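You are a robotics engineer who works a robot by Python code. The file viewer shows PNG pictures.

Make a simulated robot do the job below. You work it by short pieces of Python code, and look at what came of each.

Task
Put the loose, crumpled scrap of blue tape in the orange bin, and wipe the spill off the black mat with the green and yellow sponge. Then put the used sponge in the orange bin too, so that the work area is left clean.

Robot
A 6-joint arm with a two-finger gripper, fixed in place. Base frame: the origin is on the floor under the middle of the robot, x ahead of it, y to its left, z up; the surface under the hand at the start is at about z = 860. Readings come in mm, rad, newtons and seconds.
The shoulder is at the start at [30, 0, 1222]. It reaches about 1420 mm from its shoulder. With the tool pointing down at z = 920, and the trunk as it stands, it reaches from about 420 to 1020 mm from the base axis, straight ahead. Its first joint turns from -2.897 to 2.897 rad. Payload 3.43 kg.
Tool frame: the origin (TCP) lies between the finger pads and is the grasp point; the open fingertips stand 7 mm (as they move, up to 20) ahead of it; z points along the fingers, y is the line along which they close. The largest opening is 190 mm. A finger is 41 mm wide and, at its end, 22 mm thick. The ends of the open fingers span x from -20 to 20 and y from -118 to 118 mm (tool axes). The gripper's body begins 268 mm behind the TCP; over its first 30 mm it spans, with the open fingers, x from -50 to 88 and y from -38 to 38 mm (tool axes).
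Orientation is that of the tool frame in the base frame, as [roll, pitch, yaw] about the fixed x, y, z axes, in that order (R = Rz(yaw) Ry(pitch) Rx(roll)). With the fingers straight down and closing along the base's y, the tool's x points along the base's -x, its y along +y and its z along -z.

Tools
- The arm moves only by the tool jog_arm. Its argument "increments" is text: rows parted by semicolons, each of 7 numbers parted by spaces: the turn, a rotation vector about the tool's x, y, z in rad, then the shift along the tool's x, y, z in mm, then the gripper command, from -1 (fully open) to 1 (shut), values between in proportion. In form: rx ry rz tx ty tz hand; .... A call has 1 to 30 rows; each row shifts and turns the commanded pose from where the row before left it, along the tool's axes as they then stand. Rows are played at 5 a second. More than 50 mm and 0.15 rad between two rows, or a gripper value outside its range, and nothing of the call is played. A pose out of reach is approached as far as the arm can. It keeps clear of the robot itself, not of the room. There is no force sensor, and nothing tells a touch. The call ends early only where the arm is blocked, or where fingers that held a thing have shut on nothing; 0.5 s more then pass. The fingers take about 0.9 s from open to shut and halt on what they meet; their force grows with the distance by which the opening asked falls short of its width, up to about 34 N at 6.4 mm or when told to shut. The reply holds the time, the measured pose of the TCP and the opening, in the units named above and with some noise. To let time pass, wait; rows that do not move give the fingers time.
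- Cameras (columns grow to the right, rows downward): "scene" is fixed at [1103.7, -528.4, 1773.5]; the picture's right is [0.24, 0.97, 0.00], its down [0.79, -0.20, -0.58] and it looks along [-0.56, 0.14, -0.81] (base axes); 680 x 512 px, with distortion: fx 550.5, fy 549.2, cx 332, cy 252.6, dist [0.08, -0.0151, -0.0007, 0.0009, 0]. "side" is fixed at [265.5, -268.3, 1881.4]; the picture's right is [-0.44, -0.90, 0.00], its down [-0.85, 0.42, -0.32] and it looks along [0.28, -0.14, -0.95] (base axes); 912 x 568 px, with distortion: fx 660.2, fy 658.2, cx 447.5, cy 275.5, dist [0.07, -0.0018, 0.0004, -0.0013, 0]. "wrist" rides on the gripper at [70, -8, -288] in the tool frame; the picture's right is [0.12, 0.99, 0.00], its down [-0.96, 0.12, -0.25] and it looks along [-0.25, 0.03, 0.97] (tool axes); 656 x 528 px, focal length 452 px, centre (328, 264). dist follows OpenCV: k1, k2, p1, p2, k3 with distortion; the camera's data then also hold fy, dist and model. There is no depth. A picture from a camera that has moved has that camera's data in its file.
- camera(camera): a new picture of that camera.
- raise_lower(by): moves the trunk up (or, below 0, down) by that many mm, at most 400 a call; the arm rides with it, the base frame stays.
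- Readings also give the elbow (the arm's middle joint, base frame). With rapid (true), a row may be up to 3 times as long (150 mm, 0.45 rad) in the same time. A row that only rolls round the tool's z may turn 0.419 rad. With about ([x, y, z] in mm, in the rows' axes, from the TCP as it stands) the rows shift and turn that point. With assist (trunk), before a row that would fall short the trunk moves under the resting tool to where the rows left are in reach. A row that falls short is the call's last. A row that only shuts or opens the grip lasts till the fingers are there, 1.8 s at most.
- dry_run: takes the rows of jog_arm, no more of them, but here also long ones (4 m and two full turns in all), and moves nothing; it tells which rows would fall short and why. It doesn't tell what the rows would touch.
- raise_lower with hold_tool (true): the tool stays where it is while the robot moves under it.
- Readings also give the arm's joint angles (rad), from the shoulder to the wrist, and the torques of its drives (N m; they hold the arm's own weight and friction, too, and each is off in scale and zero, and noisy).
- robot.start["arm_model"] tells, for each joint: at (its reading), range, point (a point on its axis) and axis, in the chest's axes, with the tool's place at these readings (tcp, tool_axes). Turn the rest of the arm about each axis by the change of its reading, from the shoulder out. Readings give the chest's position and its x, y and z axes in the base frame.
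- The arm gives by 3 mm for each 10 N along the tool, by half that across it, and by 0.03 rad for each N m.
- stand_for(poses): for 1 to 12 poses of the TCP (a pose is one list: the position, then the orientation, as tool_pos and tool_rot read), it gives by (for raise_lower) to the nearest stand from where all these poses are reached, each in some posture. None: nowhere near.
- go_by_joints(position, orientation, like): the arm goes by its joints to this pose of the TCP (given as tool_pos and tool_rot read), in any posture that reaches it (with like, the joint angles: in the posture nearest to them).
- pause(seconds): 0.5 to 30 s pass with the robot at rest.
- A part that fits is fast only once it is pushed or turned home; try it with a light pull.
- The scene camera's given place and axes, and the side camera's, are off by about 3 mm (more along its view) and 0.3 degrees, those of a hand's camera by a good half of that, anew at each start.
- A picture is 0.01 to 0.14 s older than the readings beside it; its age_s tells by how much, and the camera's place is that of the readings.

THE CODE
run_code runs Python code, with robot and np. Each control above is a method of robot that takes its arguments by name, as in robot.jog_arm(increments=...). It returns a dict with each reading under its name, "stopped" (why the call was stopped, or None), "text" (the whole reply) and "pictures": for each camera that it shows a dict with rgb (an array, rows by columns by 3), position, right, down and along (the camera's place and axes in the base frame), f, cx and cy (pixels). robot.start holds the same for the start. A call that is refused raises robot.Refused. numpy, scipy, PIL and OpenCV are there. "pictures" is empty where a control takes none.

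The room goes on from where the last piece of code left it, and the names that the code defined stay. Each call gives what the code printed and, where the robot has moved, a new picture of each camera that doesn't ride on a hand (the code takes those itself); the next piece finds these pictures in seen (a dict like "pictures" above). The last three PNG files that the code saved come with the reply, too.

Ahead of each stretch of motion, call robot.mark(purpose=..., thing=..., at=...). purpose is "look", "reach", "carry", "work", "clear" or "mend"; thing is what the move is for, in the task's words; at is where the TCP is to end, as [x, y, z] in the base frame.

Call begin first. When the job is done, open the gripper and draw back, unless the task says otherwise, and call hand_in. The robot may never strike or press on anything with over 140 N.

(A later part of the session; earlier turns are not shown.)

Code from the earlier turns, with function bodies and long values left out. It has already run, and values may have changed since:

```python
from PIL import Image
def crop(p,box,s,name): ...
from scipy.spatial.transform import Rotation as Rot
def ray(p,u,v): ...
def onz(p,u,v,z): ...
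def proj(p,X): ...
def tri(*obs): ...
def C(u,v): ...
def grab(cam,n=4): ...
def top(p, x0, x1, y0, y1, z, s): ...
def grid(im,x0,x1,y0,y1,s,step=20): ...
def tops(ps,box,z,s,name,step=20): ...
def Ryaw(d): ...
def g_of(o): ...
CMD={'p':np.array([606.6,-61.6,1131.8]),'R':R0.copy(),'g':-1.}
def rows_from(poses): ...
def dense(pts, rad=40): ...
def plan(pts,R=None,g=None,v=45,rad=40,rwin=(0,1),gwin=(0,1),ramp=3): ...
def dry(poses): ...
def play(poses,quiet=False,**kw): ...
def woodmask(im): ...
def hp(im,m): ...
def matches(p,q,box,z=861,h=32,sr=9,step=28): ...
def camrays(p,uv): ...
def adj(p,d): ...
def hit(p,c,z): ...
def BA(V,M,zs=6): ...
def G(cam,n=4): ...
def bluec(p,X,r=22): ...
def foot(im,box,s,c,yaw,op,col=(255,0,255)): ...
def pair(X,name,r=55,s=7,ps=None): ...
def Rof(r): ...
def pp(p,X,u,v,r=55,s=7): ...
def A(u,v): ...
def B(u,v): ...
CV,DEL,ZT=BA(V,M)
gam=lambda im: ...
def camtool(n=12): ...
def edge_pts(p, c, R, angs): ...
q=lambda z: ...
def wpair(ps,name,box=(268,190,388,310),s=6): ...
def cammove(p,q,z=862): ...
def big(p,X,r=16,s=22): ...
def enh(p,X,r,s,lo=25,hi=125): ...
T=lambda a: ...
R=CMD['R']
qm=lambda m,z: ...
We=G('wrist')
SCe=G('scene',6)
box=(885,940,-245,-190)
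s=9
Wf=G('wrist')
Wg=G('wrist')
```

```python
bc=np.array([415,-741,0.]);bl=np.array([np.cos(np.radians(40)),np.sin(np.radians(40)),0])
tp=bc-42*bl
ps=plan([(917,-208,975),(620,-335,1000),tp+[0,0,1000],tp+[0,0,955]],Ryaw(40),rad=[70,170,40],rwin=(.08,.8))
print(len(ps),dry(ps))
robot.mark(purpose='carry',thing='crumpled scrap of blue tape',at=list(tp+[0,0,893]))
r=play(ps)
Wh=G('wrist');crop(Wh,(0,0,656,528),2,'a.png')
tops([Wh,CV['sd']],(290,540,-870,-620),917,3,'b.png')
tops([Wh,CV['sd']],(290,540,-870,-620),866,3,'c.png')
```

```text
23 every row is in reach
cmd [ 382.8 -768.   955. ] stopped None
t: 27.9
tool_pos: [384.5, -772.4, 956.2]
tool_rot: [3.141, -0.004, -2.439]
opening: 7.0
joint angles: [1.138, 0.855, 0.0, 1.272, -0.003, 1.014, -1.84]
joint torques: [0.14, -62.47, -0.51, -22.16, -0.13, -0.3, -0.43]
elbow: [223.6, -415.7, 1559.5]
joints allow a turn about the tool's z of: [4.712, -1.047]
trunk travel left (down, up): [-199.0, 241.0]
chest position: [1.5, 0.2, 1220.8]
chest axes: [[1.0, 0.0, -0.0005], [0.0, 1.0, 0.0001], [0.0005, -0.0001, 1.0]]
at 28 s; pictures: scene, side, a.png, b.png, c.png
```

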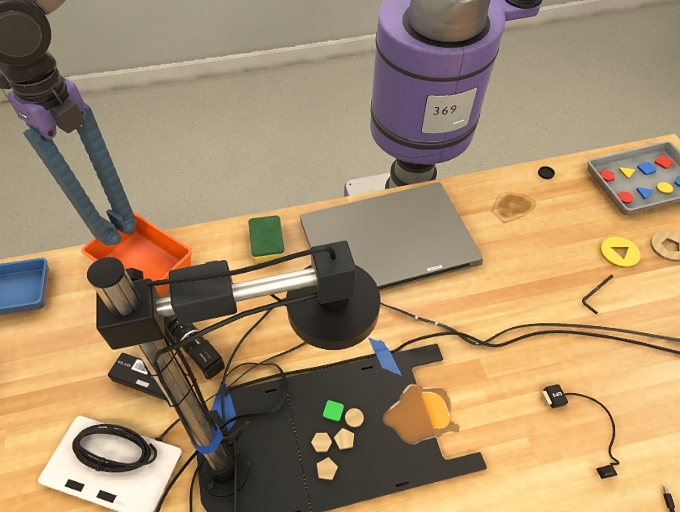

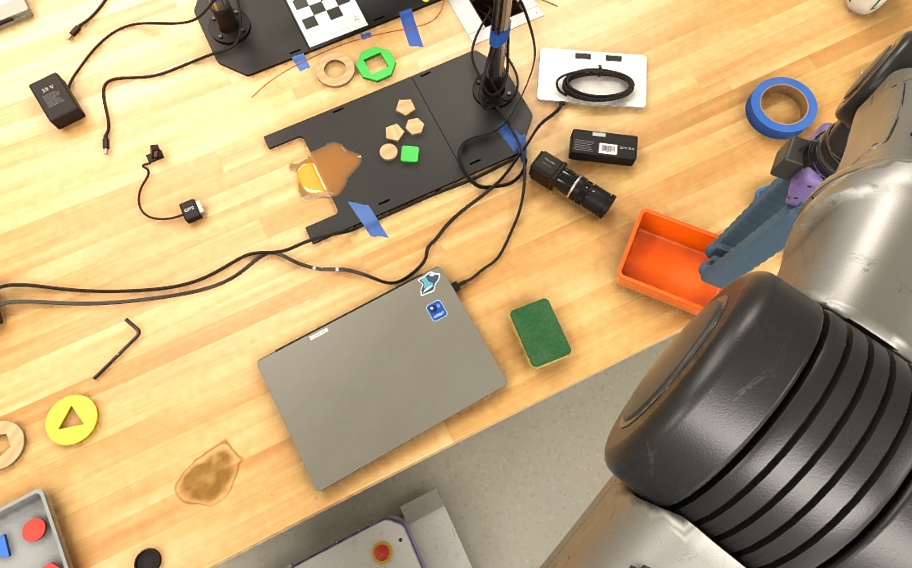

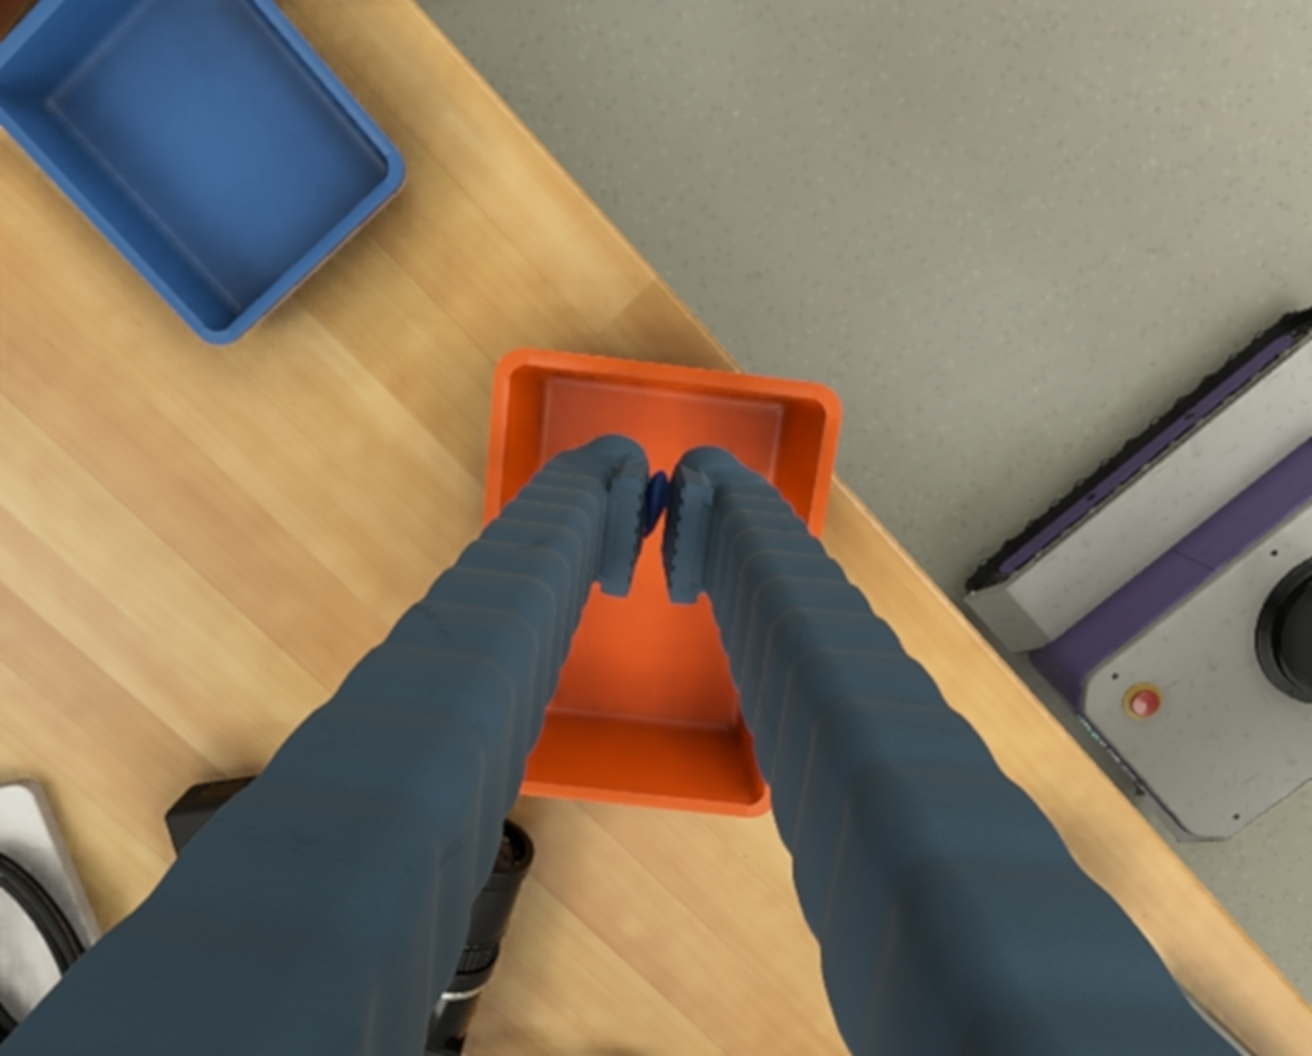

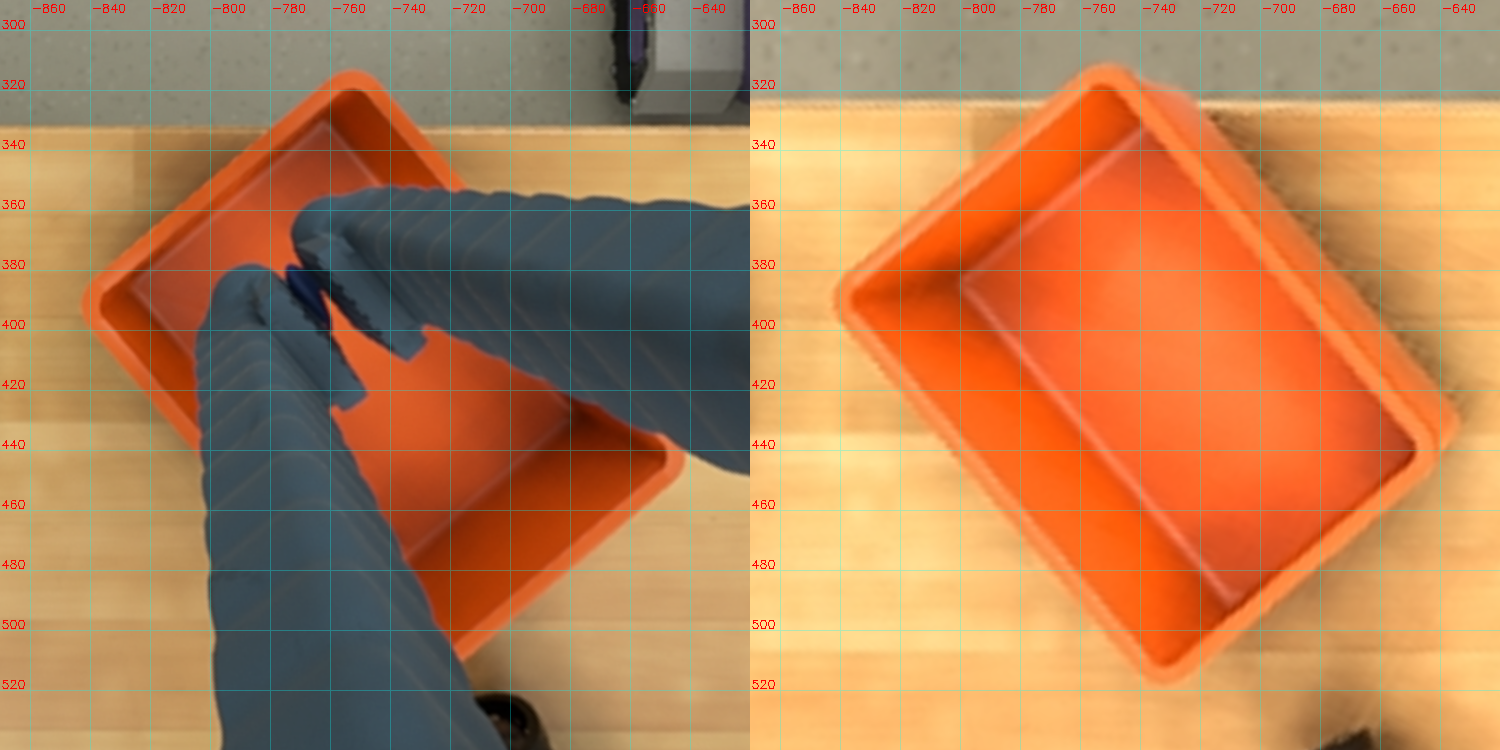

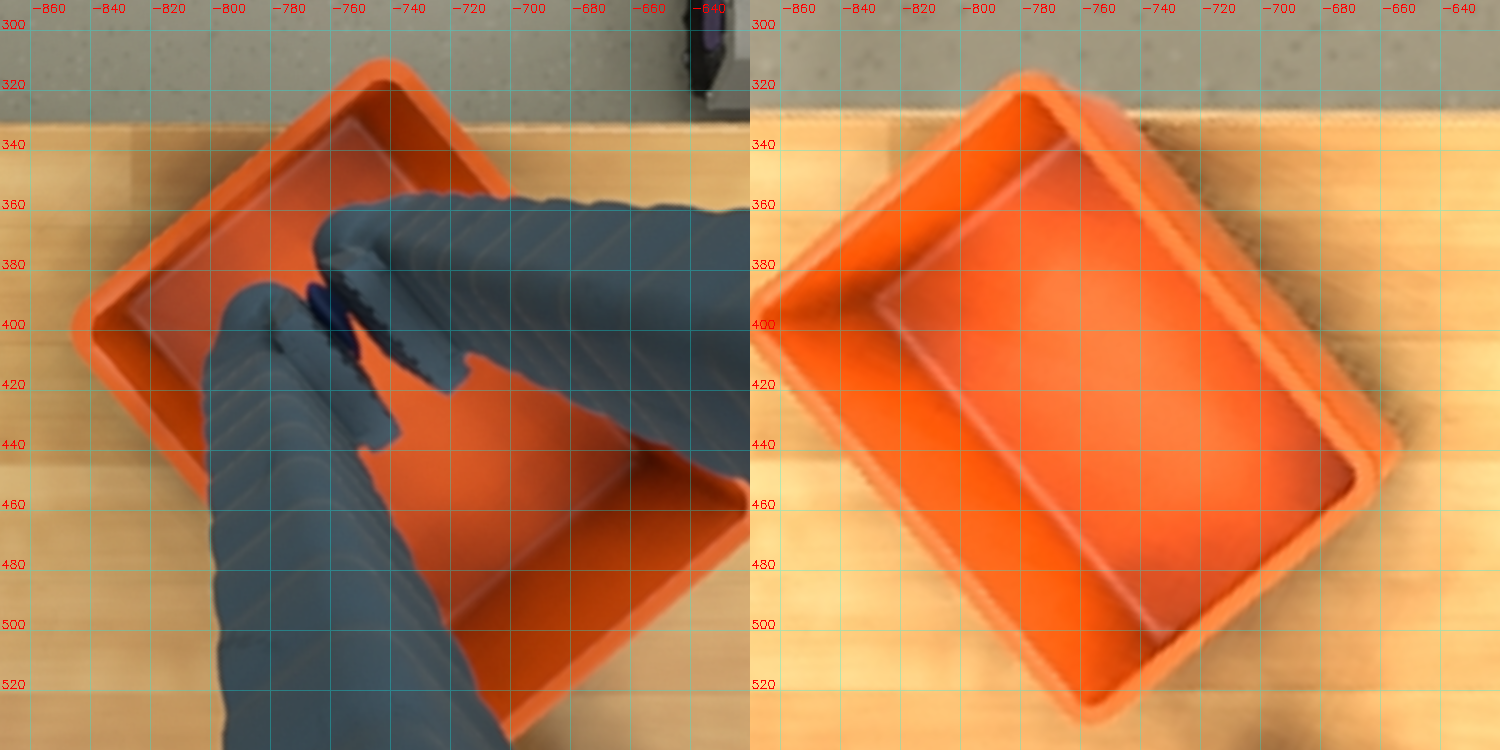

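```python
CMD['p']=np.array([384.8,-771.8,956.]);CMD['R']=Rot.from_euler('xyz',[np.pi,-.003,-2.4378]).as_matrix()
SDs=G('side',6);SCs=G('scene',6)
bc=np.array([416.5,-742,0.]);tp=bc-42*bl
robot.mark(purpose='carry',thing='crumpled scrap of blue tape',at=list(tp+[0,0,890]))
ps=plan([tp+[0,0,890]],Ryaw(40),v=22,ramp=2)
r=play(ps)
robot.mark(purpose='clear',thing='crumpled scrap of blue tape',at=list(tp+[0,0,890]))
r=play([(CMD['p'],CMD['R'],g_of(24))])
Wi=G('wrist',2)
def Rlean(yaw,lean): return Ryaw(yaw)@Rot.from_euler('y',-lean,degrees=True).as_matrix()
Rs=Rlean(-4.3,10);print(Rs.round(3))
sp=np.array([417.3,-496.5,0.])
ps=plan([tp+[0,0,995],sp+[0,0,995],sp+[0,0,940]],Rs,g_of(84),rad=[45,45],rwin=(.2,.85),gwin=(.25,.8))
print(len(ps),dry(ps))
crop(Wi,(178,130,478,430),3,'a.png')
```

```text
cmd [ 384.3 -769.   890. ] stopped None
t: 29.4
tool_pos: [382.8, -768.8, 889.9]
tool_rot: [-3.14, 0.003, -2.449]
opening: 7.0
joint angles: [1.141, 0.911, 0.0, 1.321, 0.005, 0.908, -1.838]
joint torques: [0.62, -64.33, -0.47, -20.55, 0.0, -0.43, -0.49]
elbow: [229.5, -435.1, 1537.4]
joints allow a turn about the tool's z of: [4.712, -1.047]
trunk travel left (down, up): [-199.0, 241.0]
chest position: [1.3, 0.3, 1220.8]
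chest axes: [[1.0, 0.0, -0.0004], [0.0, 1.0, 0.0001], [0.0004, -0.0001, 1.0]]
cmd [ 384.3 -769.   890. ] stopped None
t: 30.0
tool_pos: [382.9, -768.0, 889.6]
tool_rot: [-3.14, 0.002, -2.449]
opening: 23.8
joint angles: [1.141, 0.909, 0.0, 1.326, 0.003, 0.904, -1.838]
joint torques: [0.52, -64.1, -0.51, -20.52, -0.1, -0.45, -0.46]
elbow: [228.7, -432.9, 1535.1]
joints allow a turn about the tool's z of: [4.712, -1.047]
trunk travel left (down, up): [-199.0, 241.0]
chest position: [1.4, 0.4, 1220.8]
chest axes: [[1.0, 0.0, -0.0005], [0.0, 1.0, 0.0], [0.0005, 0.0, 1.0]]
[[-0.982  0.075  0.173]
 [ 0.074  0.997 -0.013]
 [-0.174  0.    -0.985]]
12 every row is in reach
at 30 s; pictures: scene, side, a.png
```

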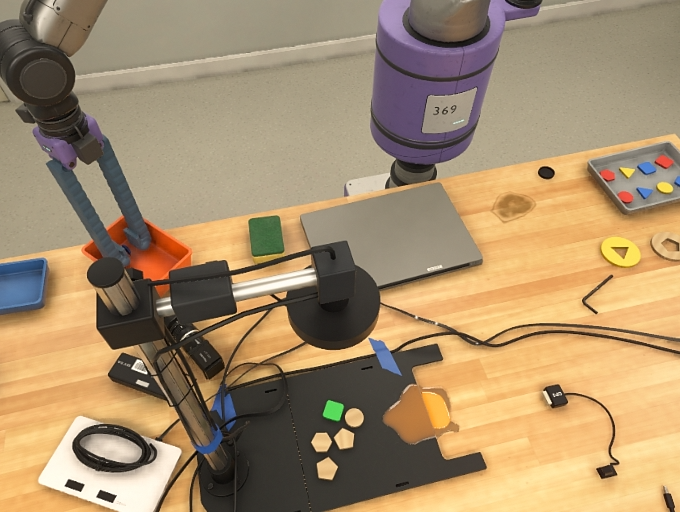

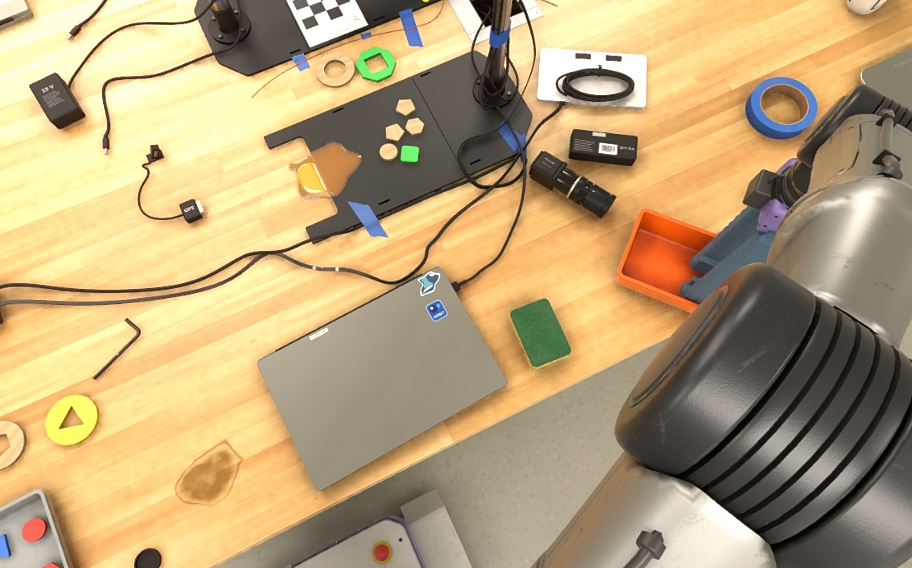

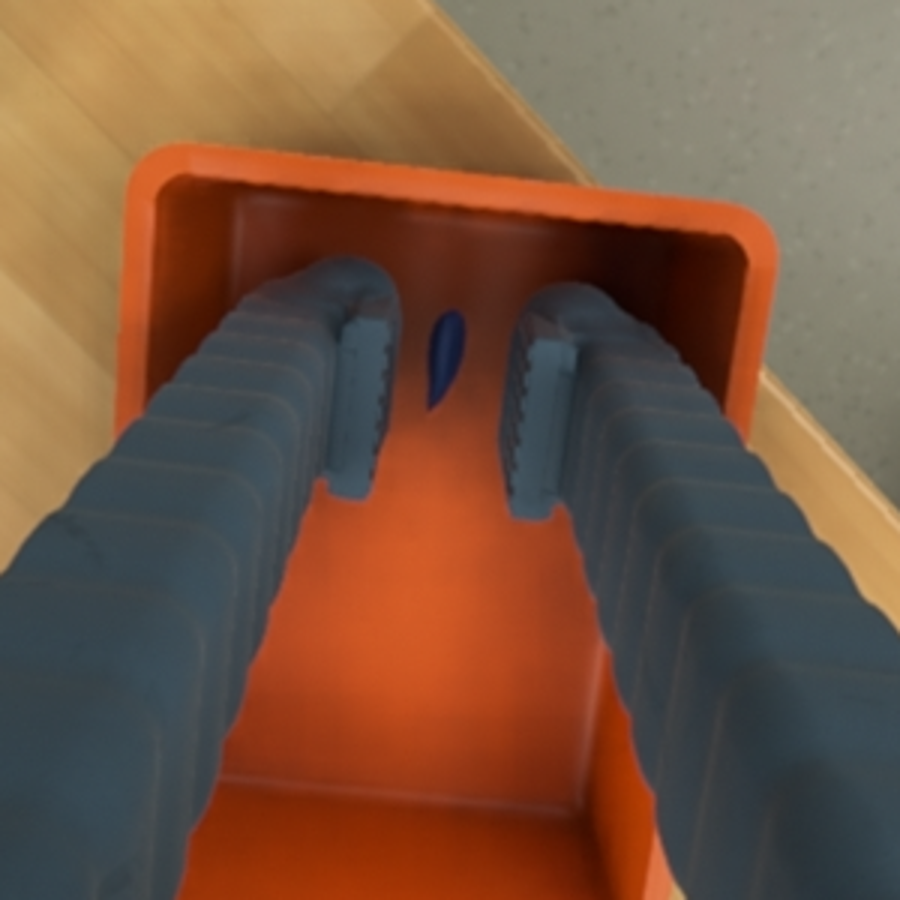

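```python
robot.mark(purpose='reach',thing='green and yellow sponge',at=list(sp+[0,0,890]))
r=play(ps)
Wj=G('wrist');crop(Wj,(0,0,656,528),2,'a.png')
box=(350,490,-560,-430)
ims=[np.hstack([grid(top(p,*box,z,3.8),*box,3.8,10) for p in(Wj,CV['sd'],CV['sc'])]) for z in(892,862)]
Image.fromarray(np.vstack(ims)).save('b.png')
box=(765,890,-385,-245)
ims=[np.hstack([grid(top(p,*box,z,3.7),*box,3.7,10) for p in(CV['w6'],SDs,SCs)]) for z in(868,862.5)]
Image.fromarray(np.vstack(ims)).save('c.png')
```

```text
cmd [ 417.3 -496.5  940. ] stopped None
t: 32.7
tool_pos: [416.8, -496.6, 940.4]
tool_rot: [-3.141, 0.176, 3.064]
opening: 83.6
joint angles: [1.0, 0.517, 0.0, 2.082, 0.325, 0.456, -1.208]
joint torques: [0.58, -43.16, -0.59, -16.25, 0.14, -0.42, -0.46]
elbow: [201.8, -268.3, 1697.2]
joints allow a turn about the tool's z of: [4.189, -1.745]
trunk travel left (down, up): [-199.0, 241.0]
chest position: [1.3, -0.0, 1220.8]
chest axes: [[1.0, 0.0, -0.0004], [0.0, 1.0, 0.0003], [0.0004, -0.0003, 1.0]]
at 33 s; pictures: scene, side, a.png, b.png, c.png
```

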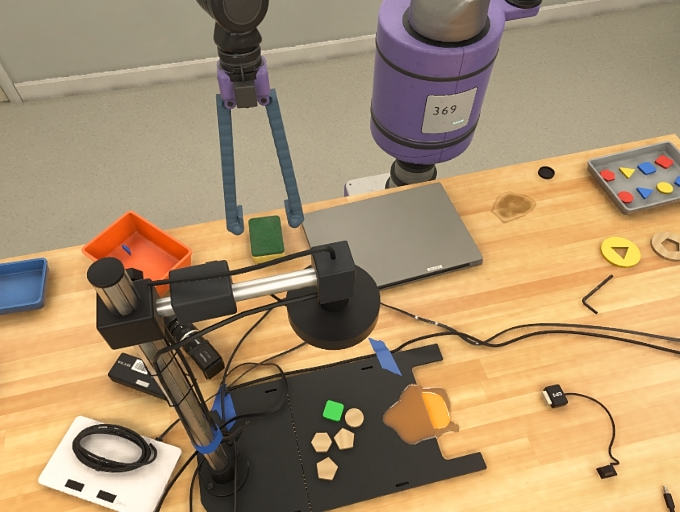

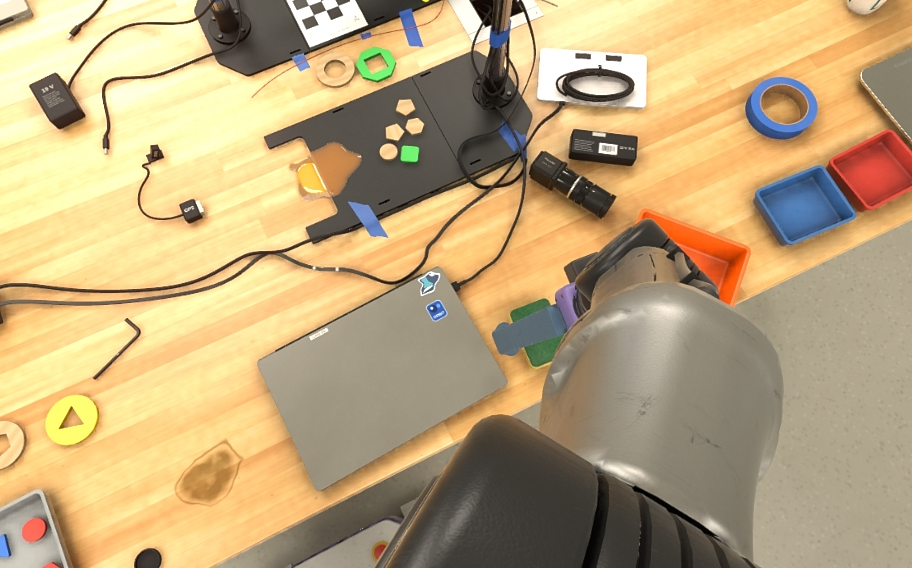

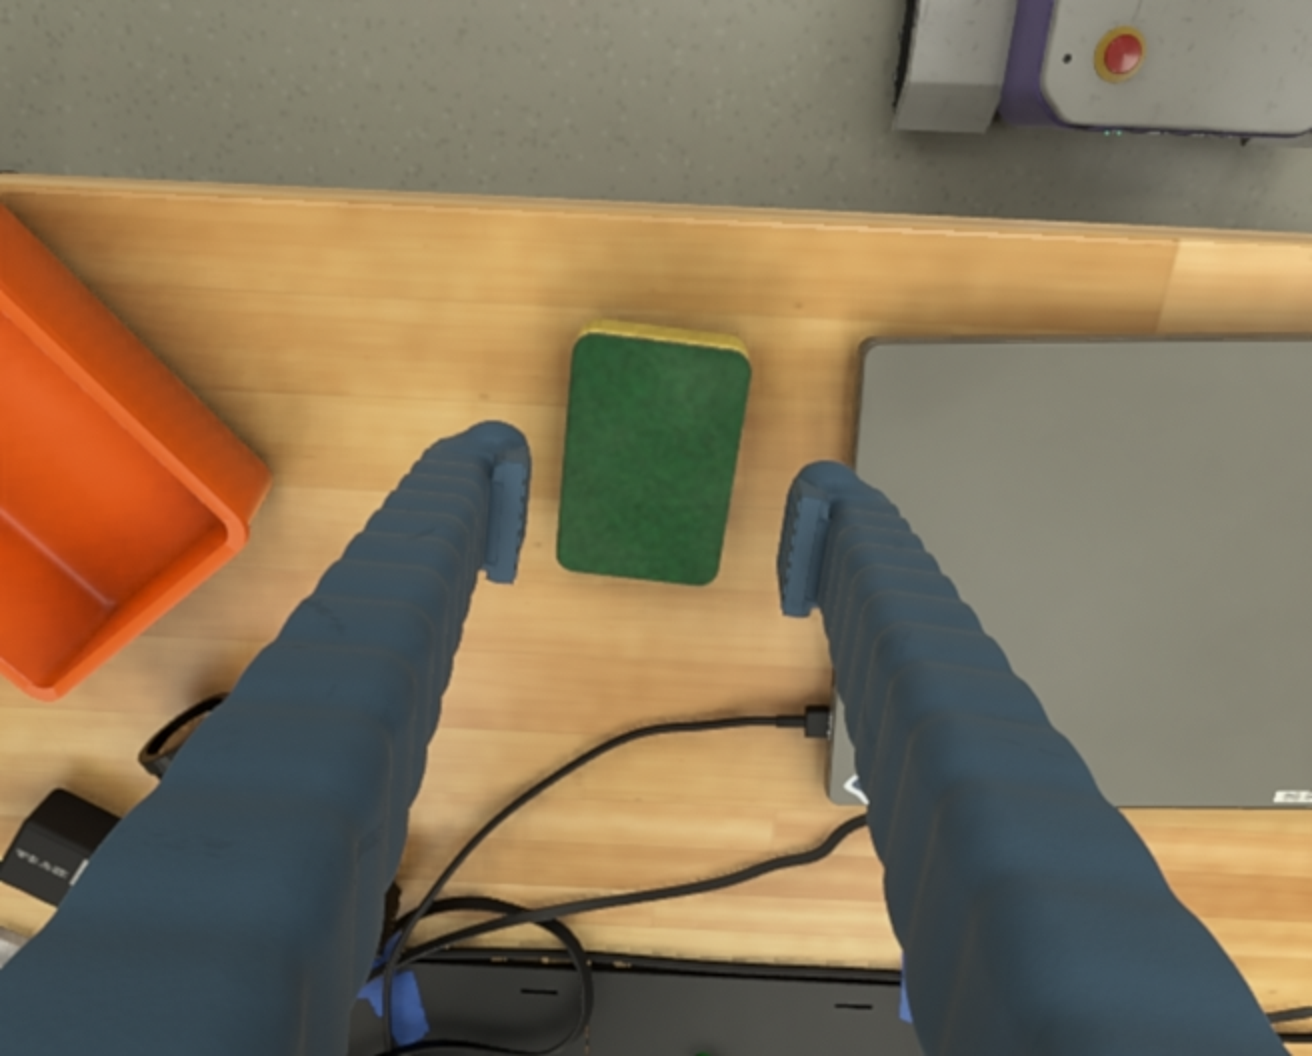

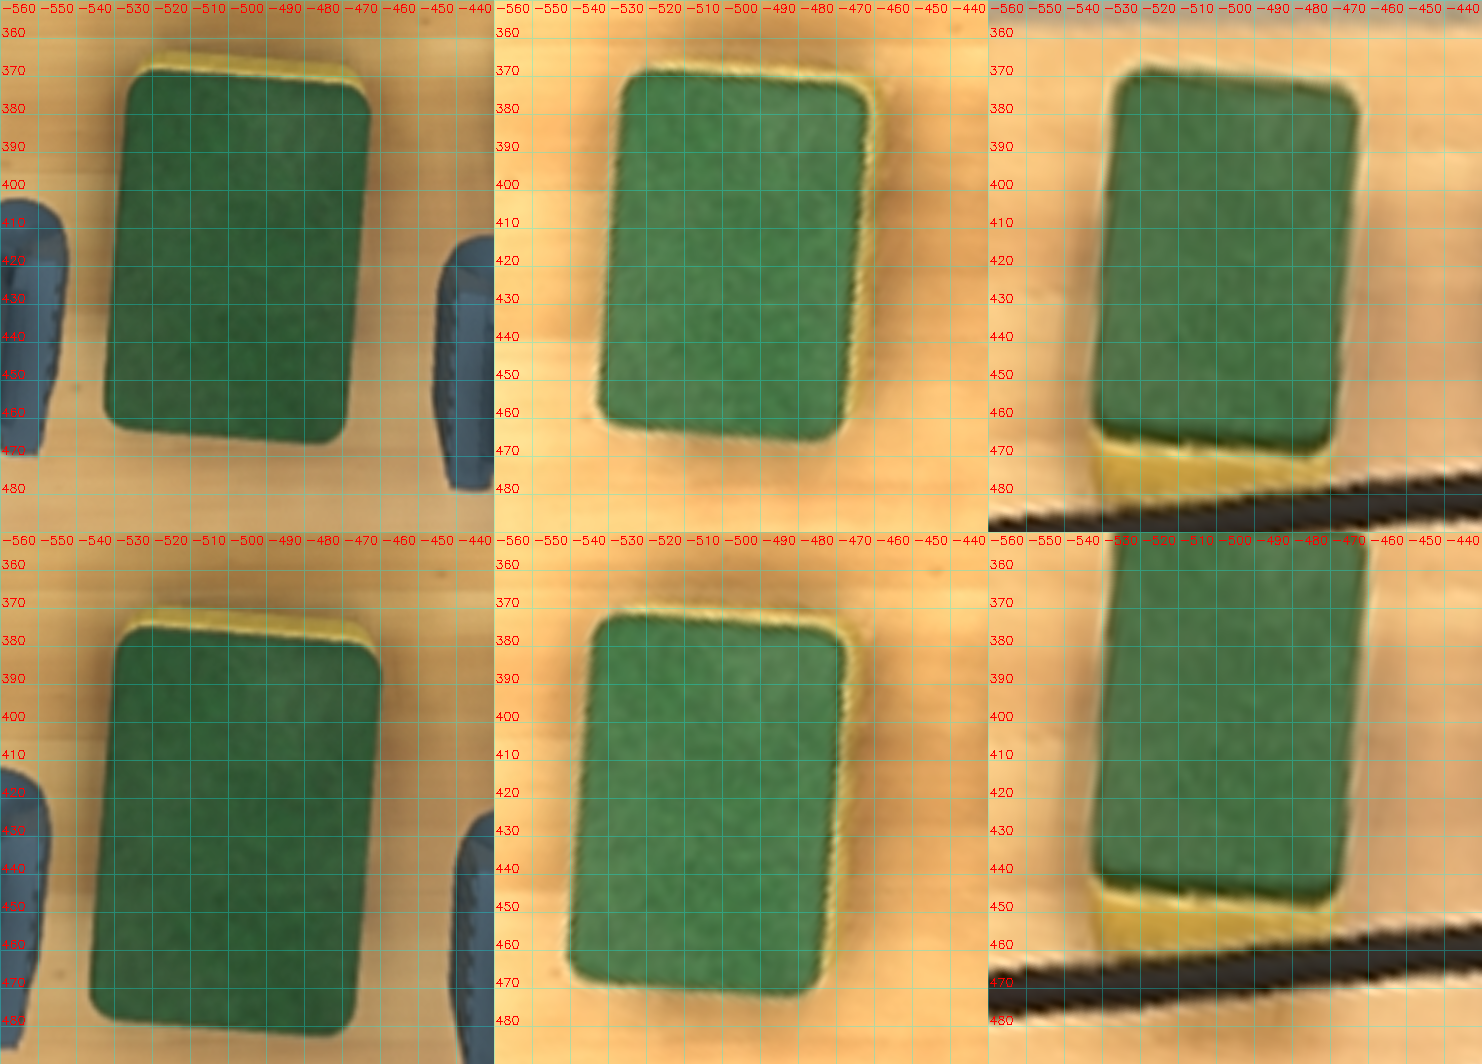

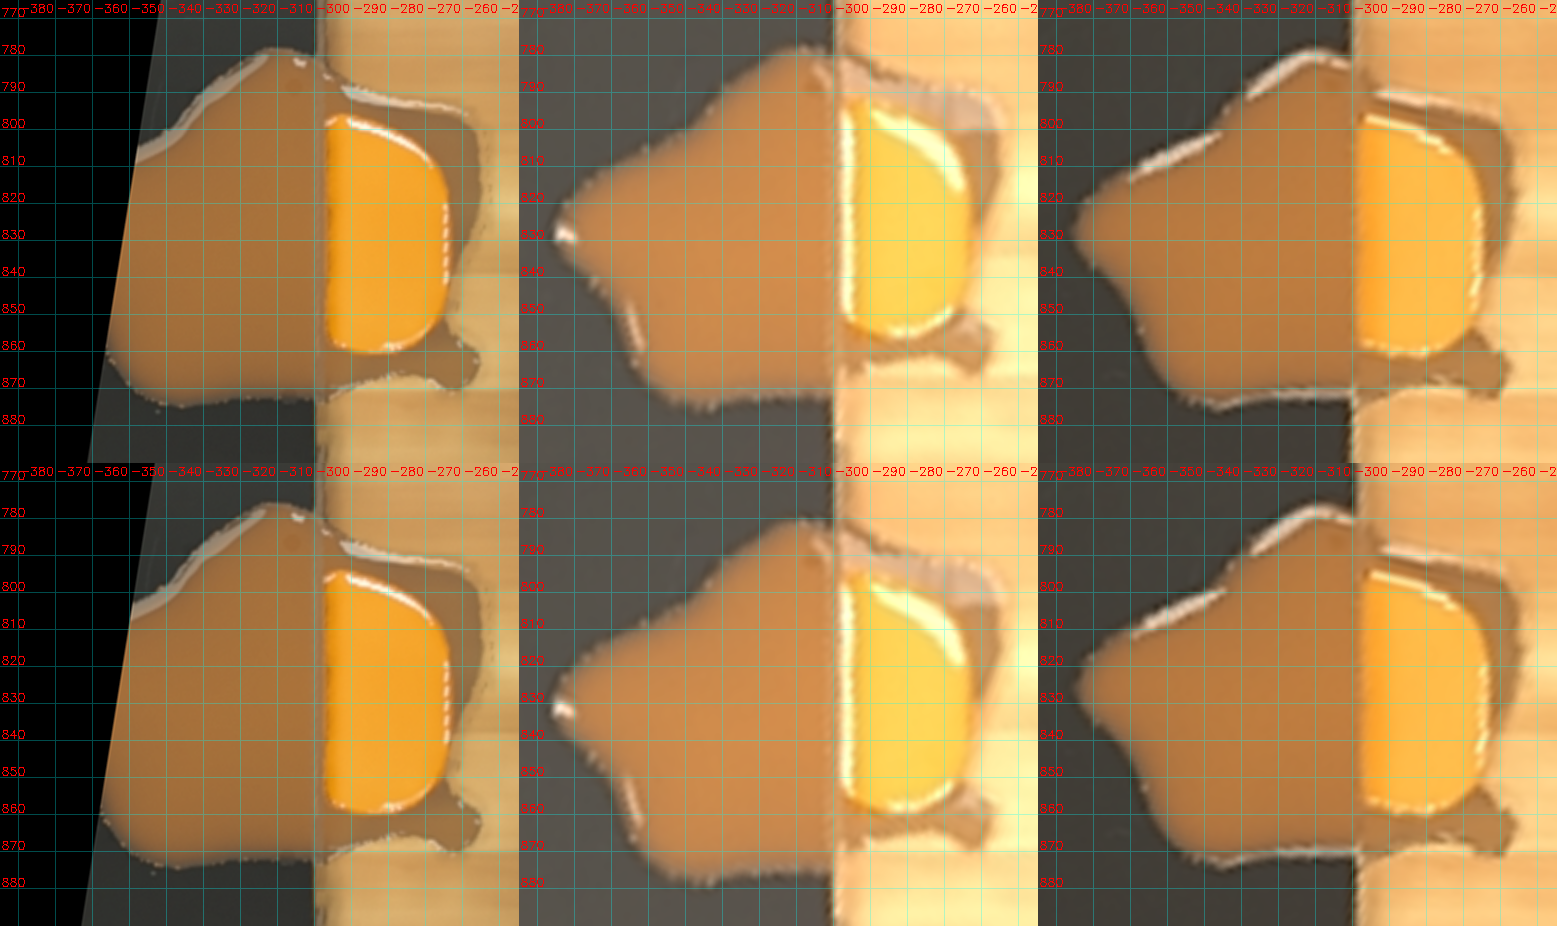

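```python
gp=np.array([416.4,-497,890.])
robot.mark(purpose='reach',thing='green and yellow sponge',at=list(gp))
ps=plan([gp],Rs,g_of(76),v=18,ramp=2)
ps+=[(gp,Rs,g_of(52))]
r=play(ps)
Wk=G('wrist');crop(Wk,(178,110,478,410),3.5,'a.png');pair([417,-497,880],'b.png',r=50,s=7)
```

```text
cmd [ 416.4 -497.   890. ] stopped None
t: 34.6
tool_pos: [417.5, -495.6, 889.4]
tool_rot: [3.141, 0.175, 3.063]
opening: 52.3
joint angles: [1.002, 0.593, 0.0, 2.101, 0.398, 0.368, -1.29]
joint torques: [-0.12, -44.37, -0.28, -14.44, -0.03, -0.38, -0.46]
elbow: [220.9, -299.3, 1667.1]
joints allow a turn about the tool's z of: [4.189, -1.745]
trunk travel left (down, up): [-199.0, 241.0]
chest position: [1.4, 0.4, 1220.8]
chest axes: [[1.0, 0.0, -0.0005], [0.0, 1.0, 0.0], [0.0005, 0.0, 1.0]]
at 35 s; pictures: scene, side, a.png, b.png
```

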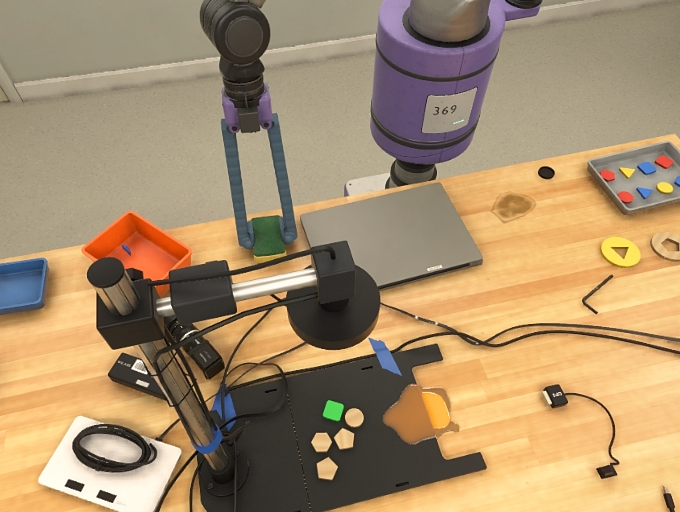

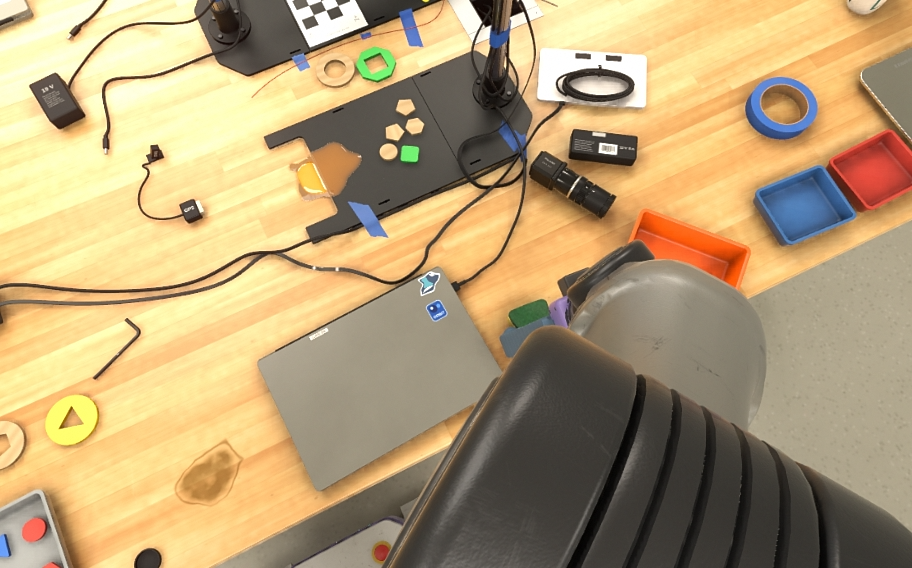

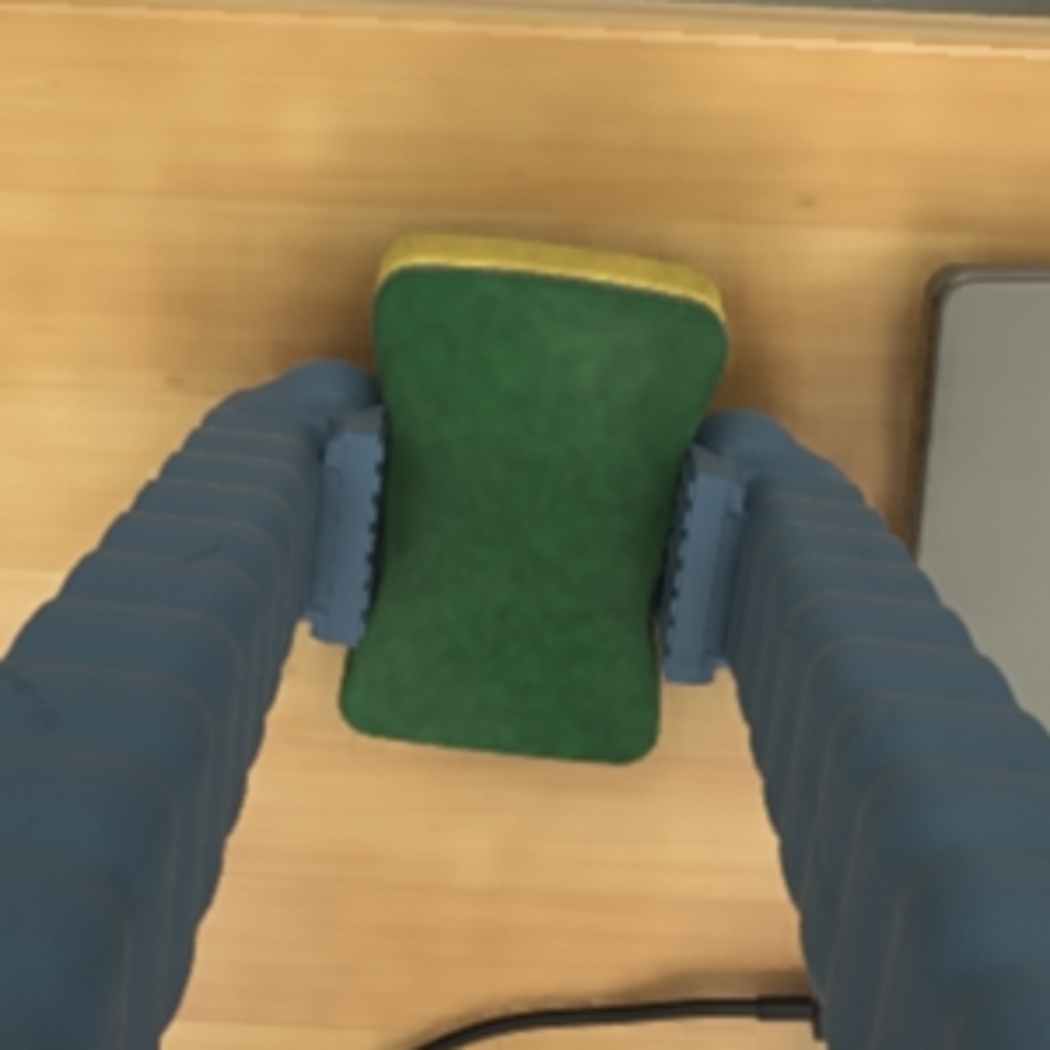

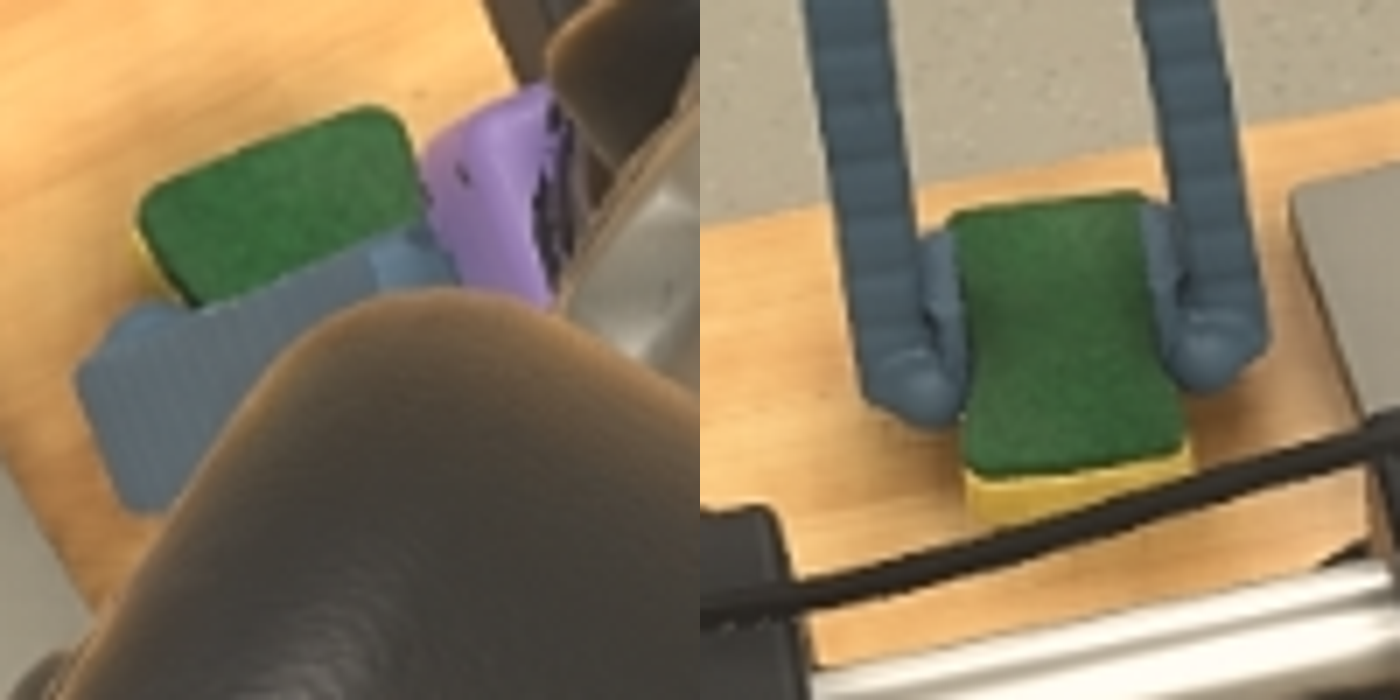

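```python
r=play([(gp,Rs,g_of(42))])
Wl=G('wrist');wpair([Wk,Wl],'a.png',box=(228,150,428,350),s=4);pair([417,-497,880],'b.png',r=50,s=7)
```

```text
cmd [ 416.4 -497.   890. ] stopped None
t: 35.4
tool_pos: [417.4, -495.6, 889.6]
tool_rot: [3.141, 0.175, 3.063]
opening: 43.1
joint angles: [1.002, 0.593, 0.0, 2.101, 0.396, 0.368, -1.288]
joint torques: [0.96, -43.35, -0.48, -12.8, -0.02, -0.41, -0.46]
elbow: [220.9, -299.3, 1667.1]
joints allow a turn about the tool's z of: [4.189, -1.745]
trunk travel left (down, up): [-199.0, 241.0]
chest position: [1.3, 0.4, 1220.8]
chest axes: [[1.0, 0.0, -0.0004], [0.0, 1.0, 0.0], [0.0004, 0.0, 1.0]]
at 35 s; pictures: scene, side, a.png, b.png
```

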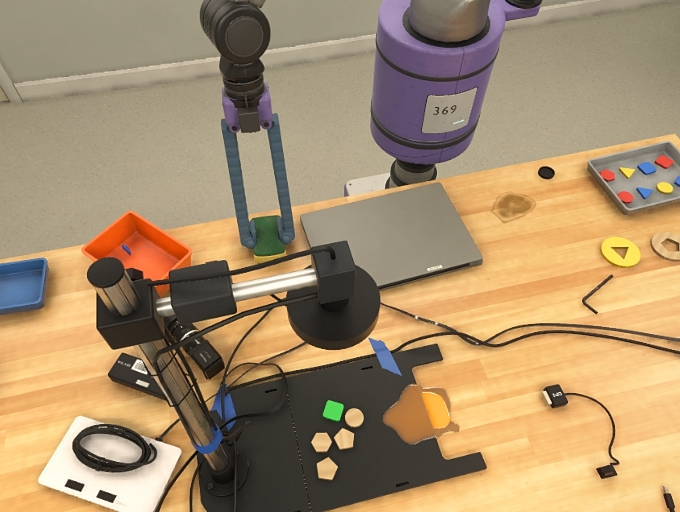

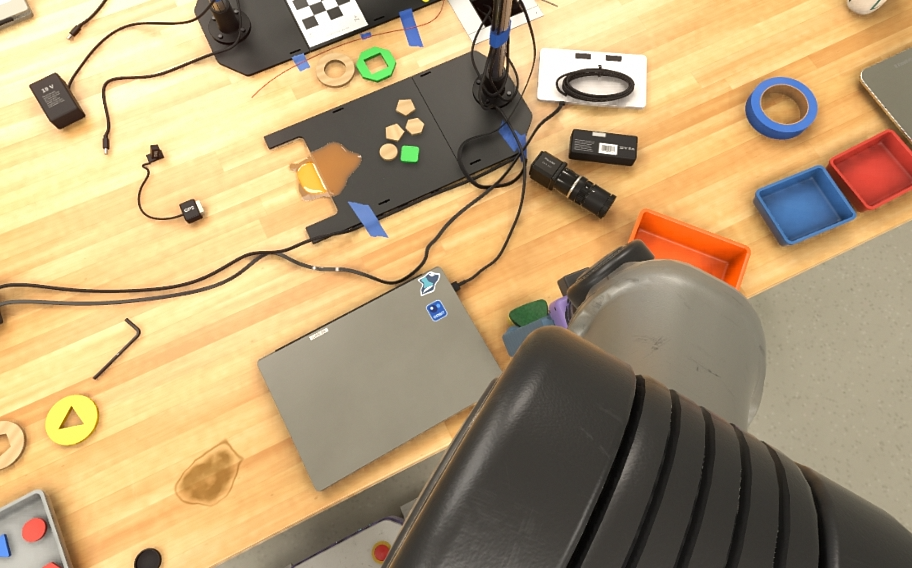

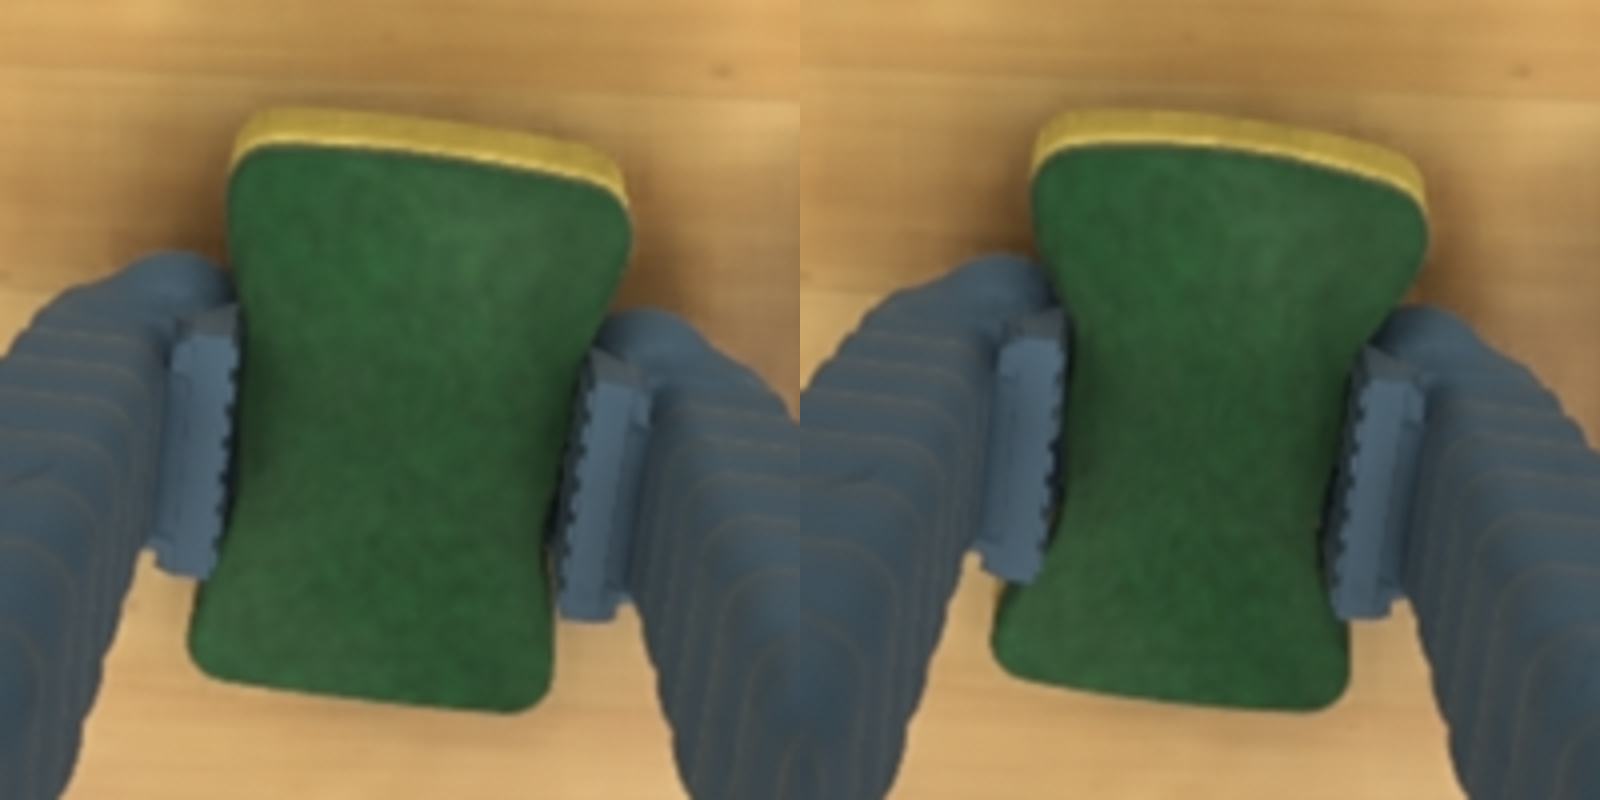

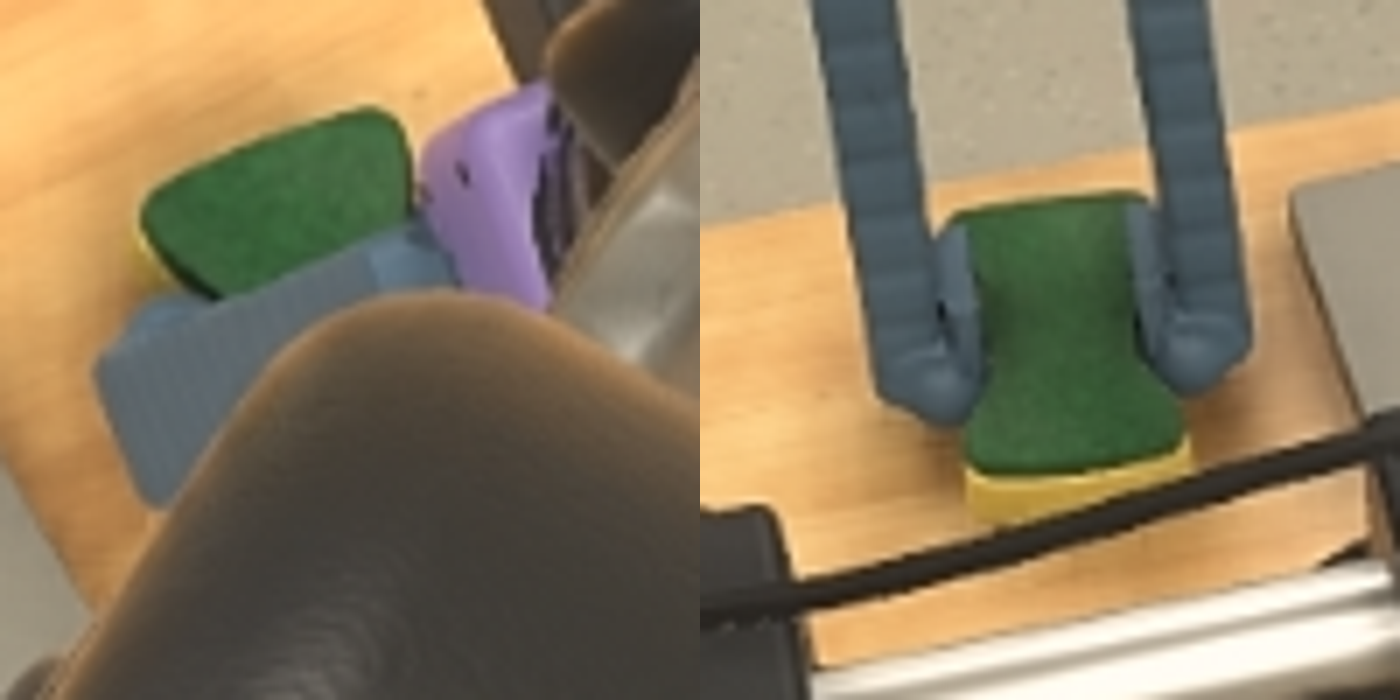

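```python
Rw=Rlean(-90,10)
ps=plan([(416.4,-497,975),(650,-325,980),(895,-338,965),(895,-339,903)],Rw,rad=[60,140,50],rwin=(.06,.7))
print(len(ps),dry(ps))
for p_,R_,g_ in ps:
    w_=p_-415*R_[:,2];print(p_.round(),w_.round(),np.linalg.norm(w_[:2]-[833,-460]).round())
robot.mark(purpose='carry',thing='green and yellow sponge',at=[895,-339,903])
r=play(ps)
Wm=G('wrist');crop(Wm,(0,0,656,528),2,'a.png');pair([850,-320,870],'b.png',r=75,s=5)
```

```text
20 every row is in reach
[ 416. -497.  898.] [ 345. -492. 1307.] 489.0
[ 416. -497.  919.] [ 345. -492. 1328.] 489.0
[ 423. -492.  951.] [ 352. -481. 1359.] 482.0
[ 445. -476.  972.] [ 376. -455. 1381.] 457.0
[ 474. -454.  976.] [ 409. -424. 1385.] 426.0
[ 503. -433.  977.] [ 443. -394. 1386.] 396.0
[ 533. -411.  977.] [ 478. -365. 1386.] 368.0
[ 563. -391.  978.] [ 514. -337. 1387.] 342.0
[ 594. -372.  978.] [ 553. -313. 1387.] 316.0
[ 627. -357.  978.] [ 594. -292. 1387.] 291.0
[ 661. -345.  977.] [ 638. -277. 1386.] 268.0
[ 697. -336.  976.] [ 682. -266. 1385.] 246.0
[ 733. -332.  975.] [ 728. -260. 1383.] 226.0
[ 769. -331.  973.] [ 769. -259. 1381.] 211.0
[ 805. -333.  970.] [ 805. -261. 1379.] 201.0
[ 841. -335.  968.] [ 841. -263. 1377.] 197.0
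[ 876. -337.  959.] [ 876. -265. 1367.] 200.0
[ 893. -338.  932.] [ 893. -266. 1341.] 203.0
[ 895. -339.  911.] [ 895. -267. 1320.] 203.0
[ 895. -339.  903.] [ 895. -267. 1312.] 203.0
cmd [ 895. -339.  903.] stopped None
t: 39.8
tool_pos: [895.7, -339.0, 901.5]
tool_rot: [-3.139, 0.175, 1.566]
opening: 42.7
joint angles: [0.298, 1.016, 0.0, 1.065, -0.199, 1.019, 1.379]
joint torques: [0.78, -69.61, -0.37, -22.62, -0.36, -0.4, -0.49]
elbow: [516.1, -150.2, 1483.7]
joints allow a turn about the tool's z of: [1.571, -4.363]
trunk travel left (down, up): [-199.0, 241.0]
chest position: [1.0, -0.9, 1220.6]
chest axes: [[1.0, 0.0, -0.001], [0.0, 1.0, 0.0], [0.001, 0.0, 1.0]]
at 40 s; pictures: scene, side, a.png, b.png
```

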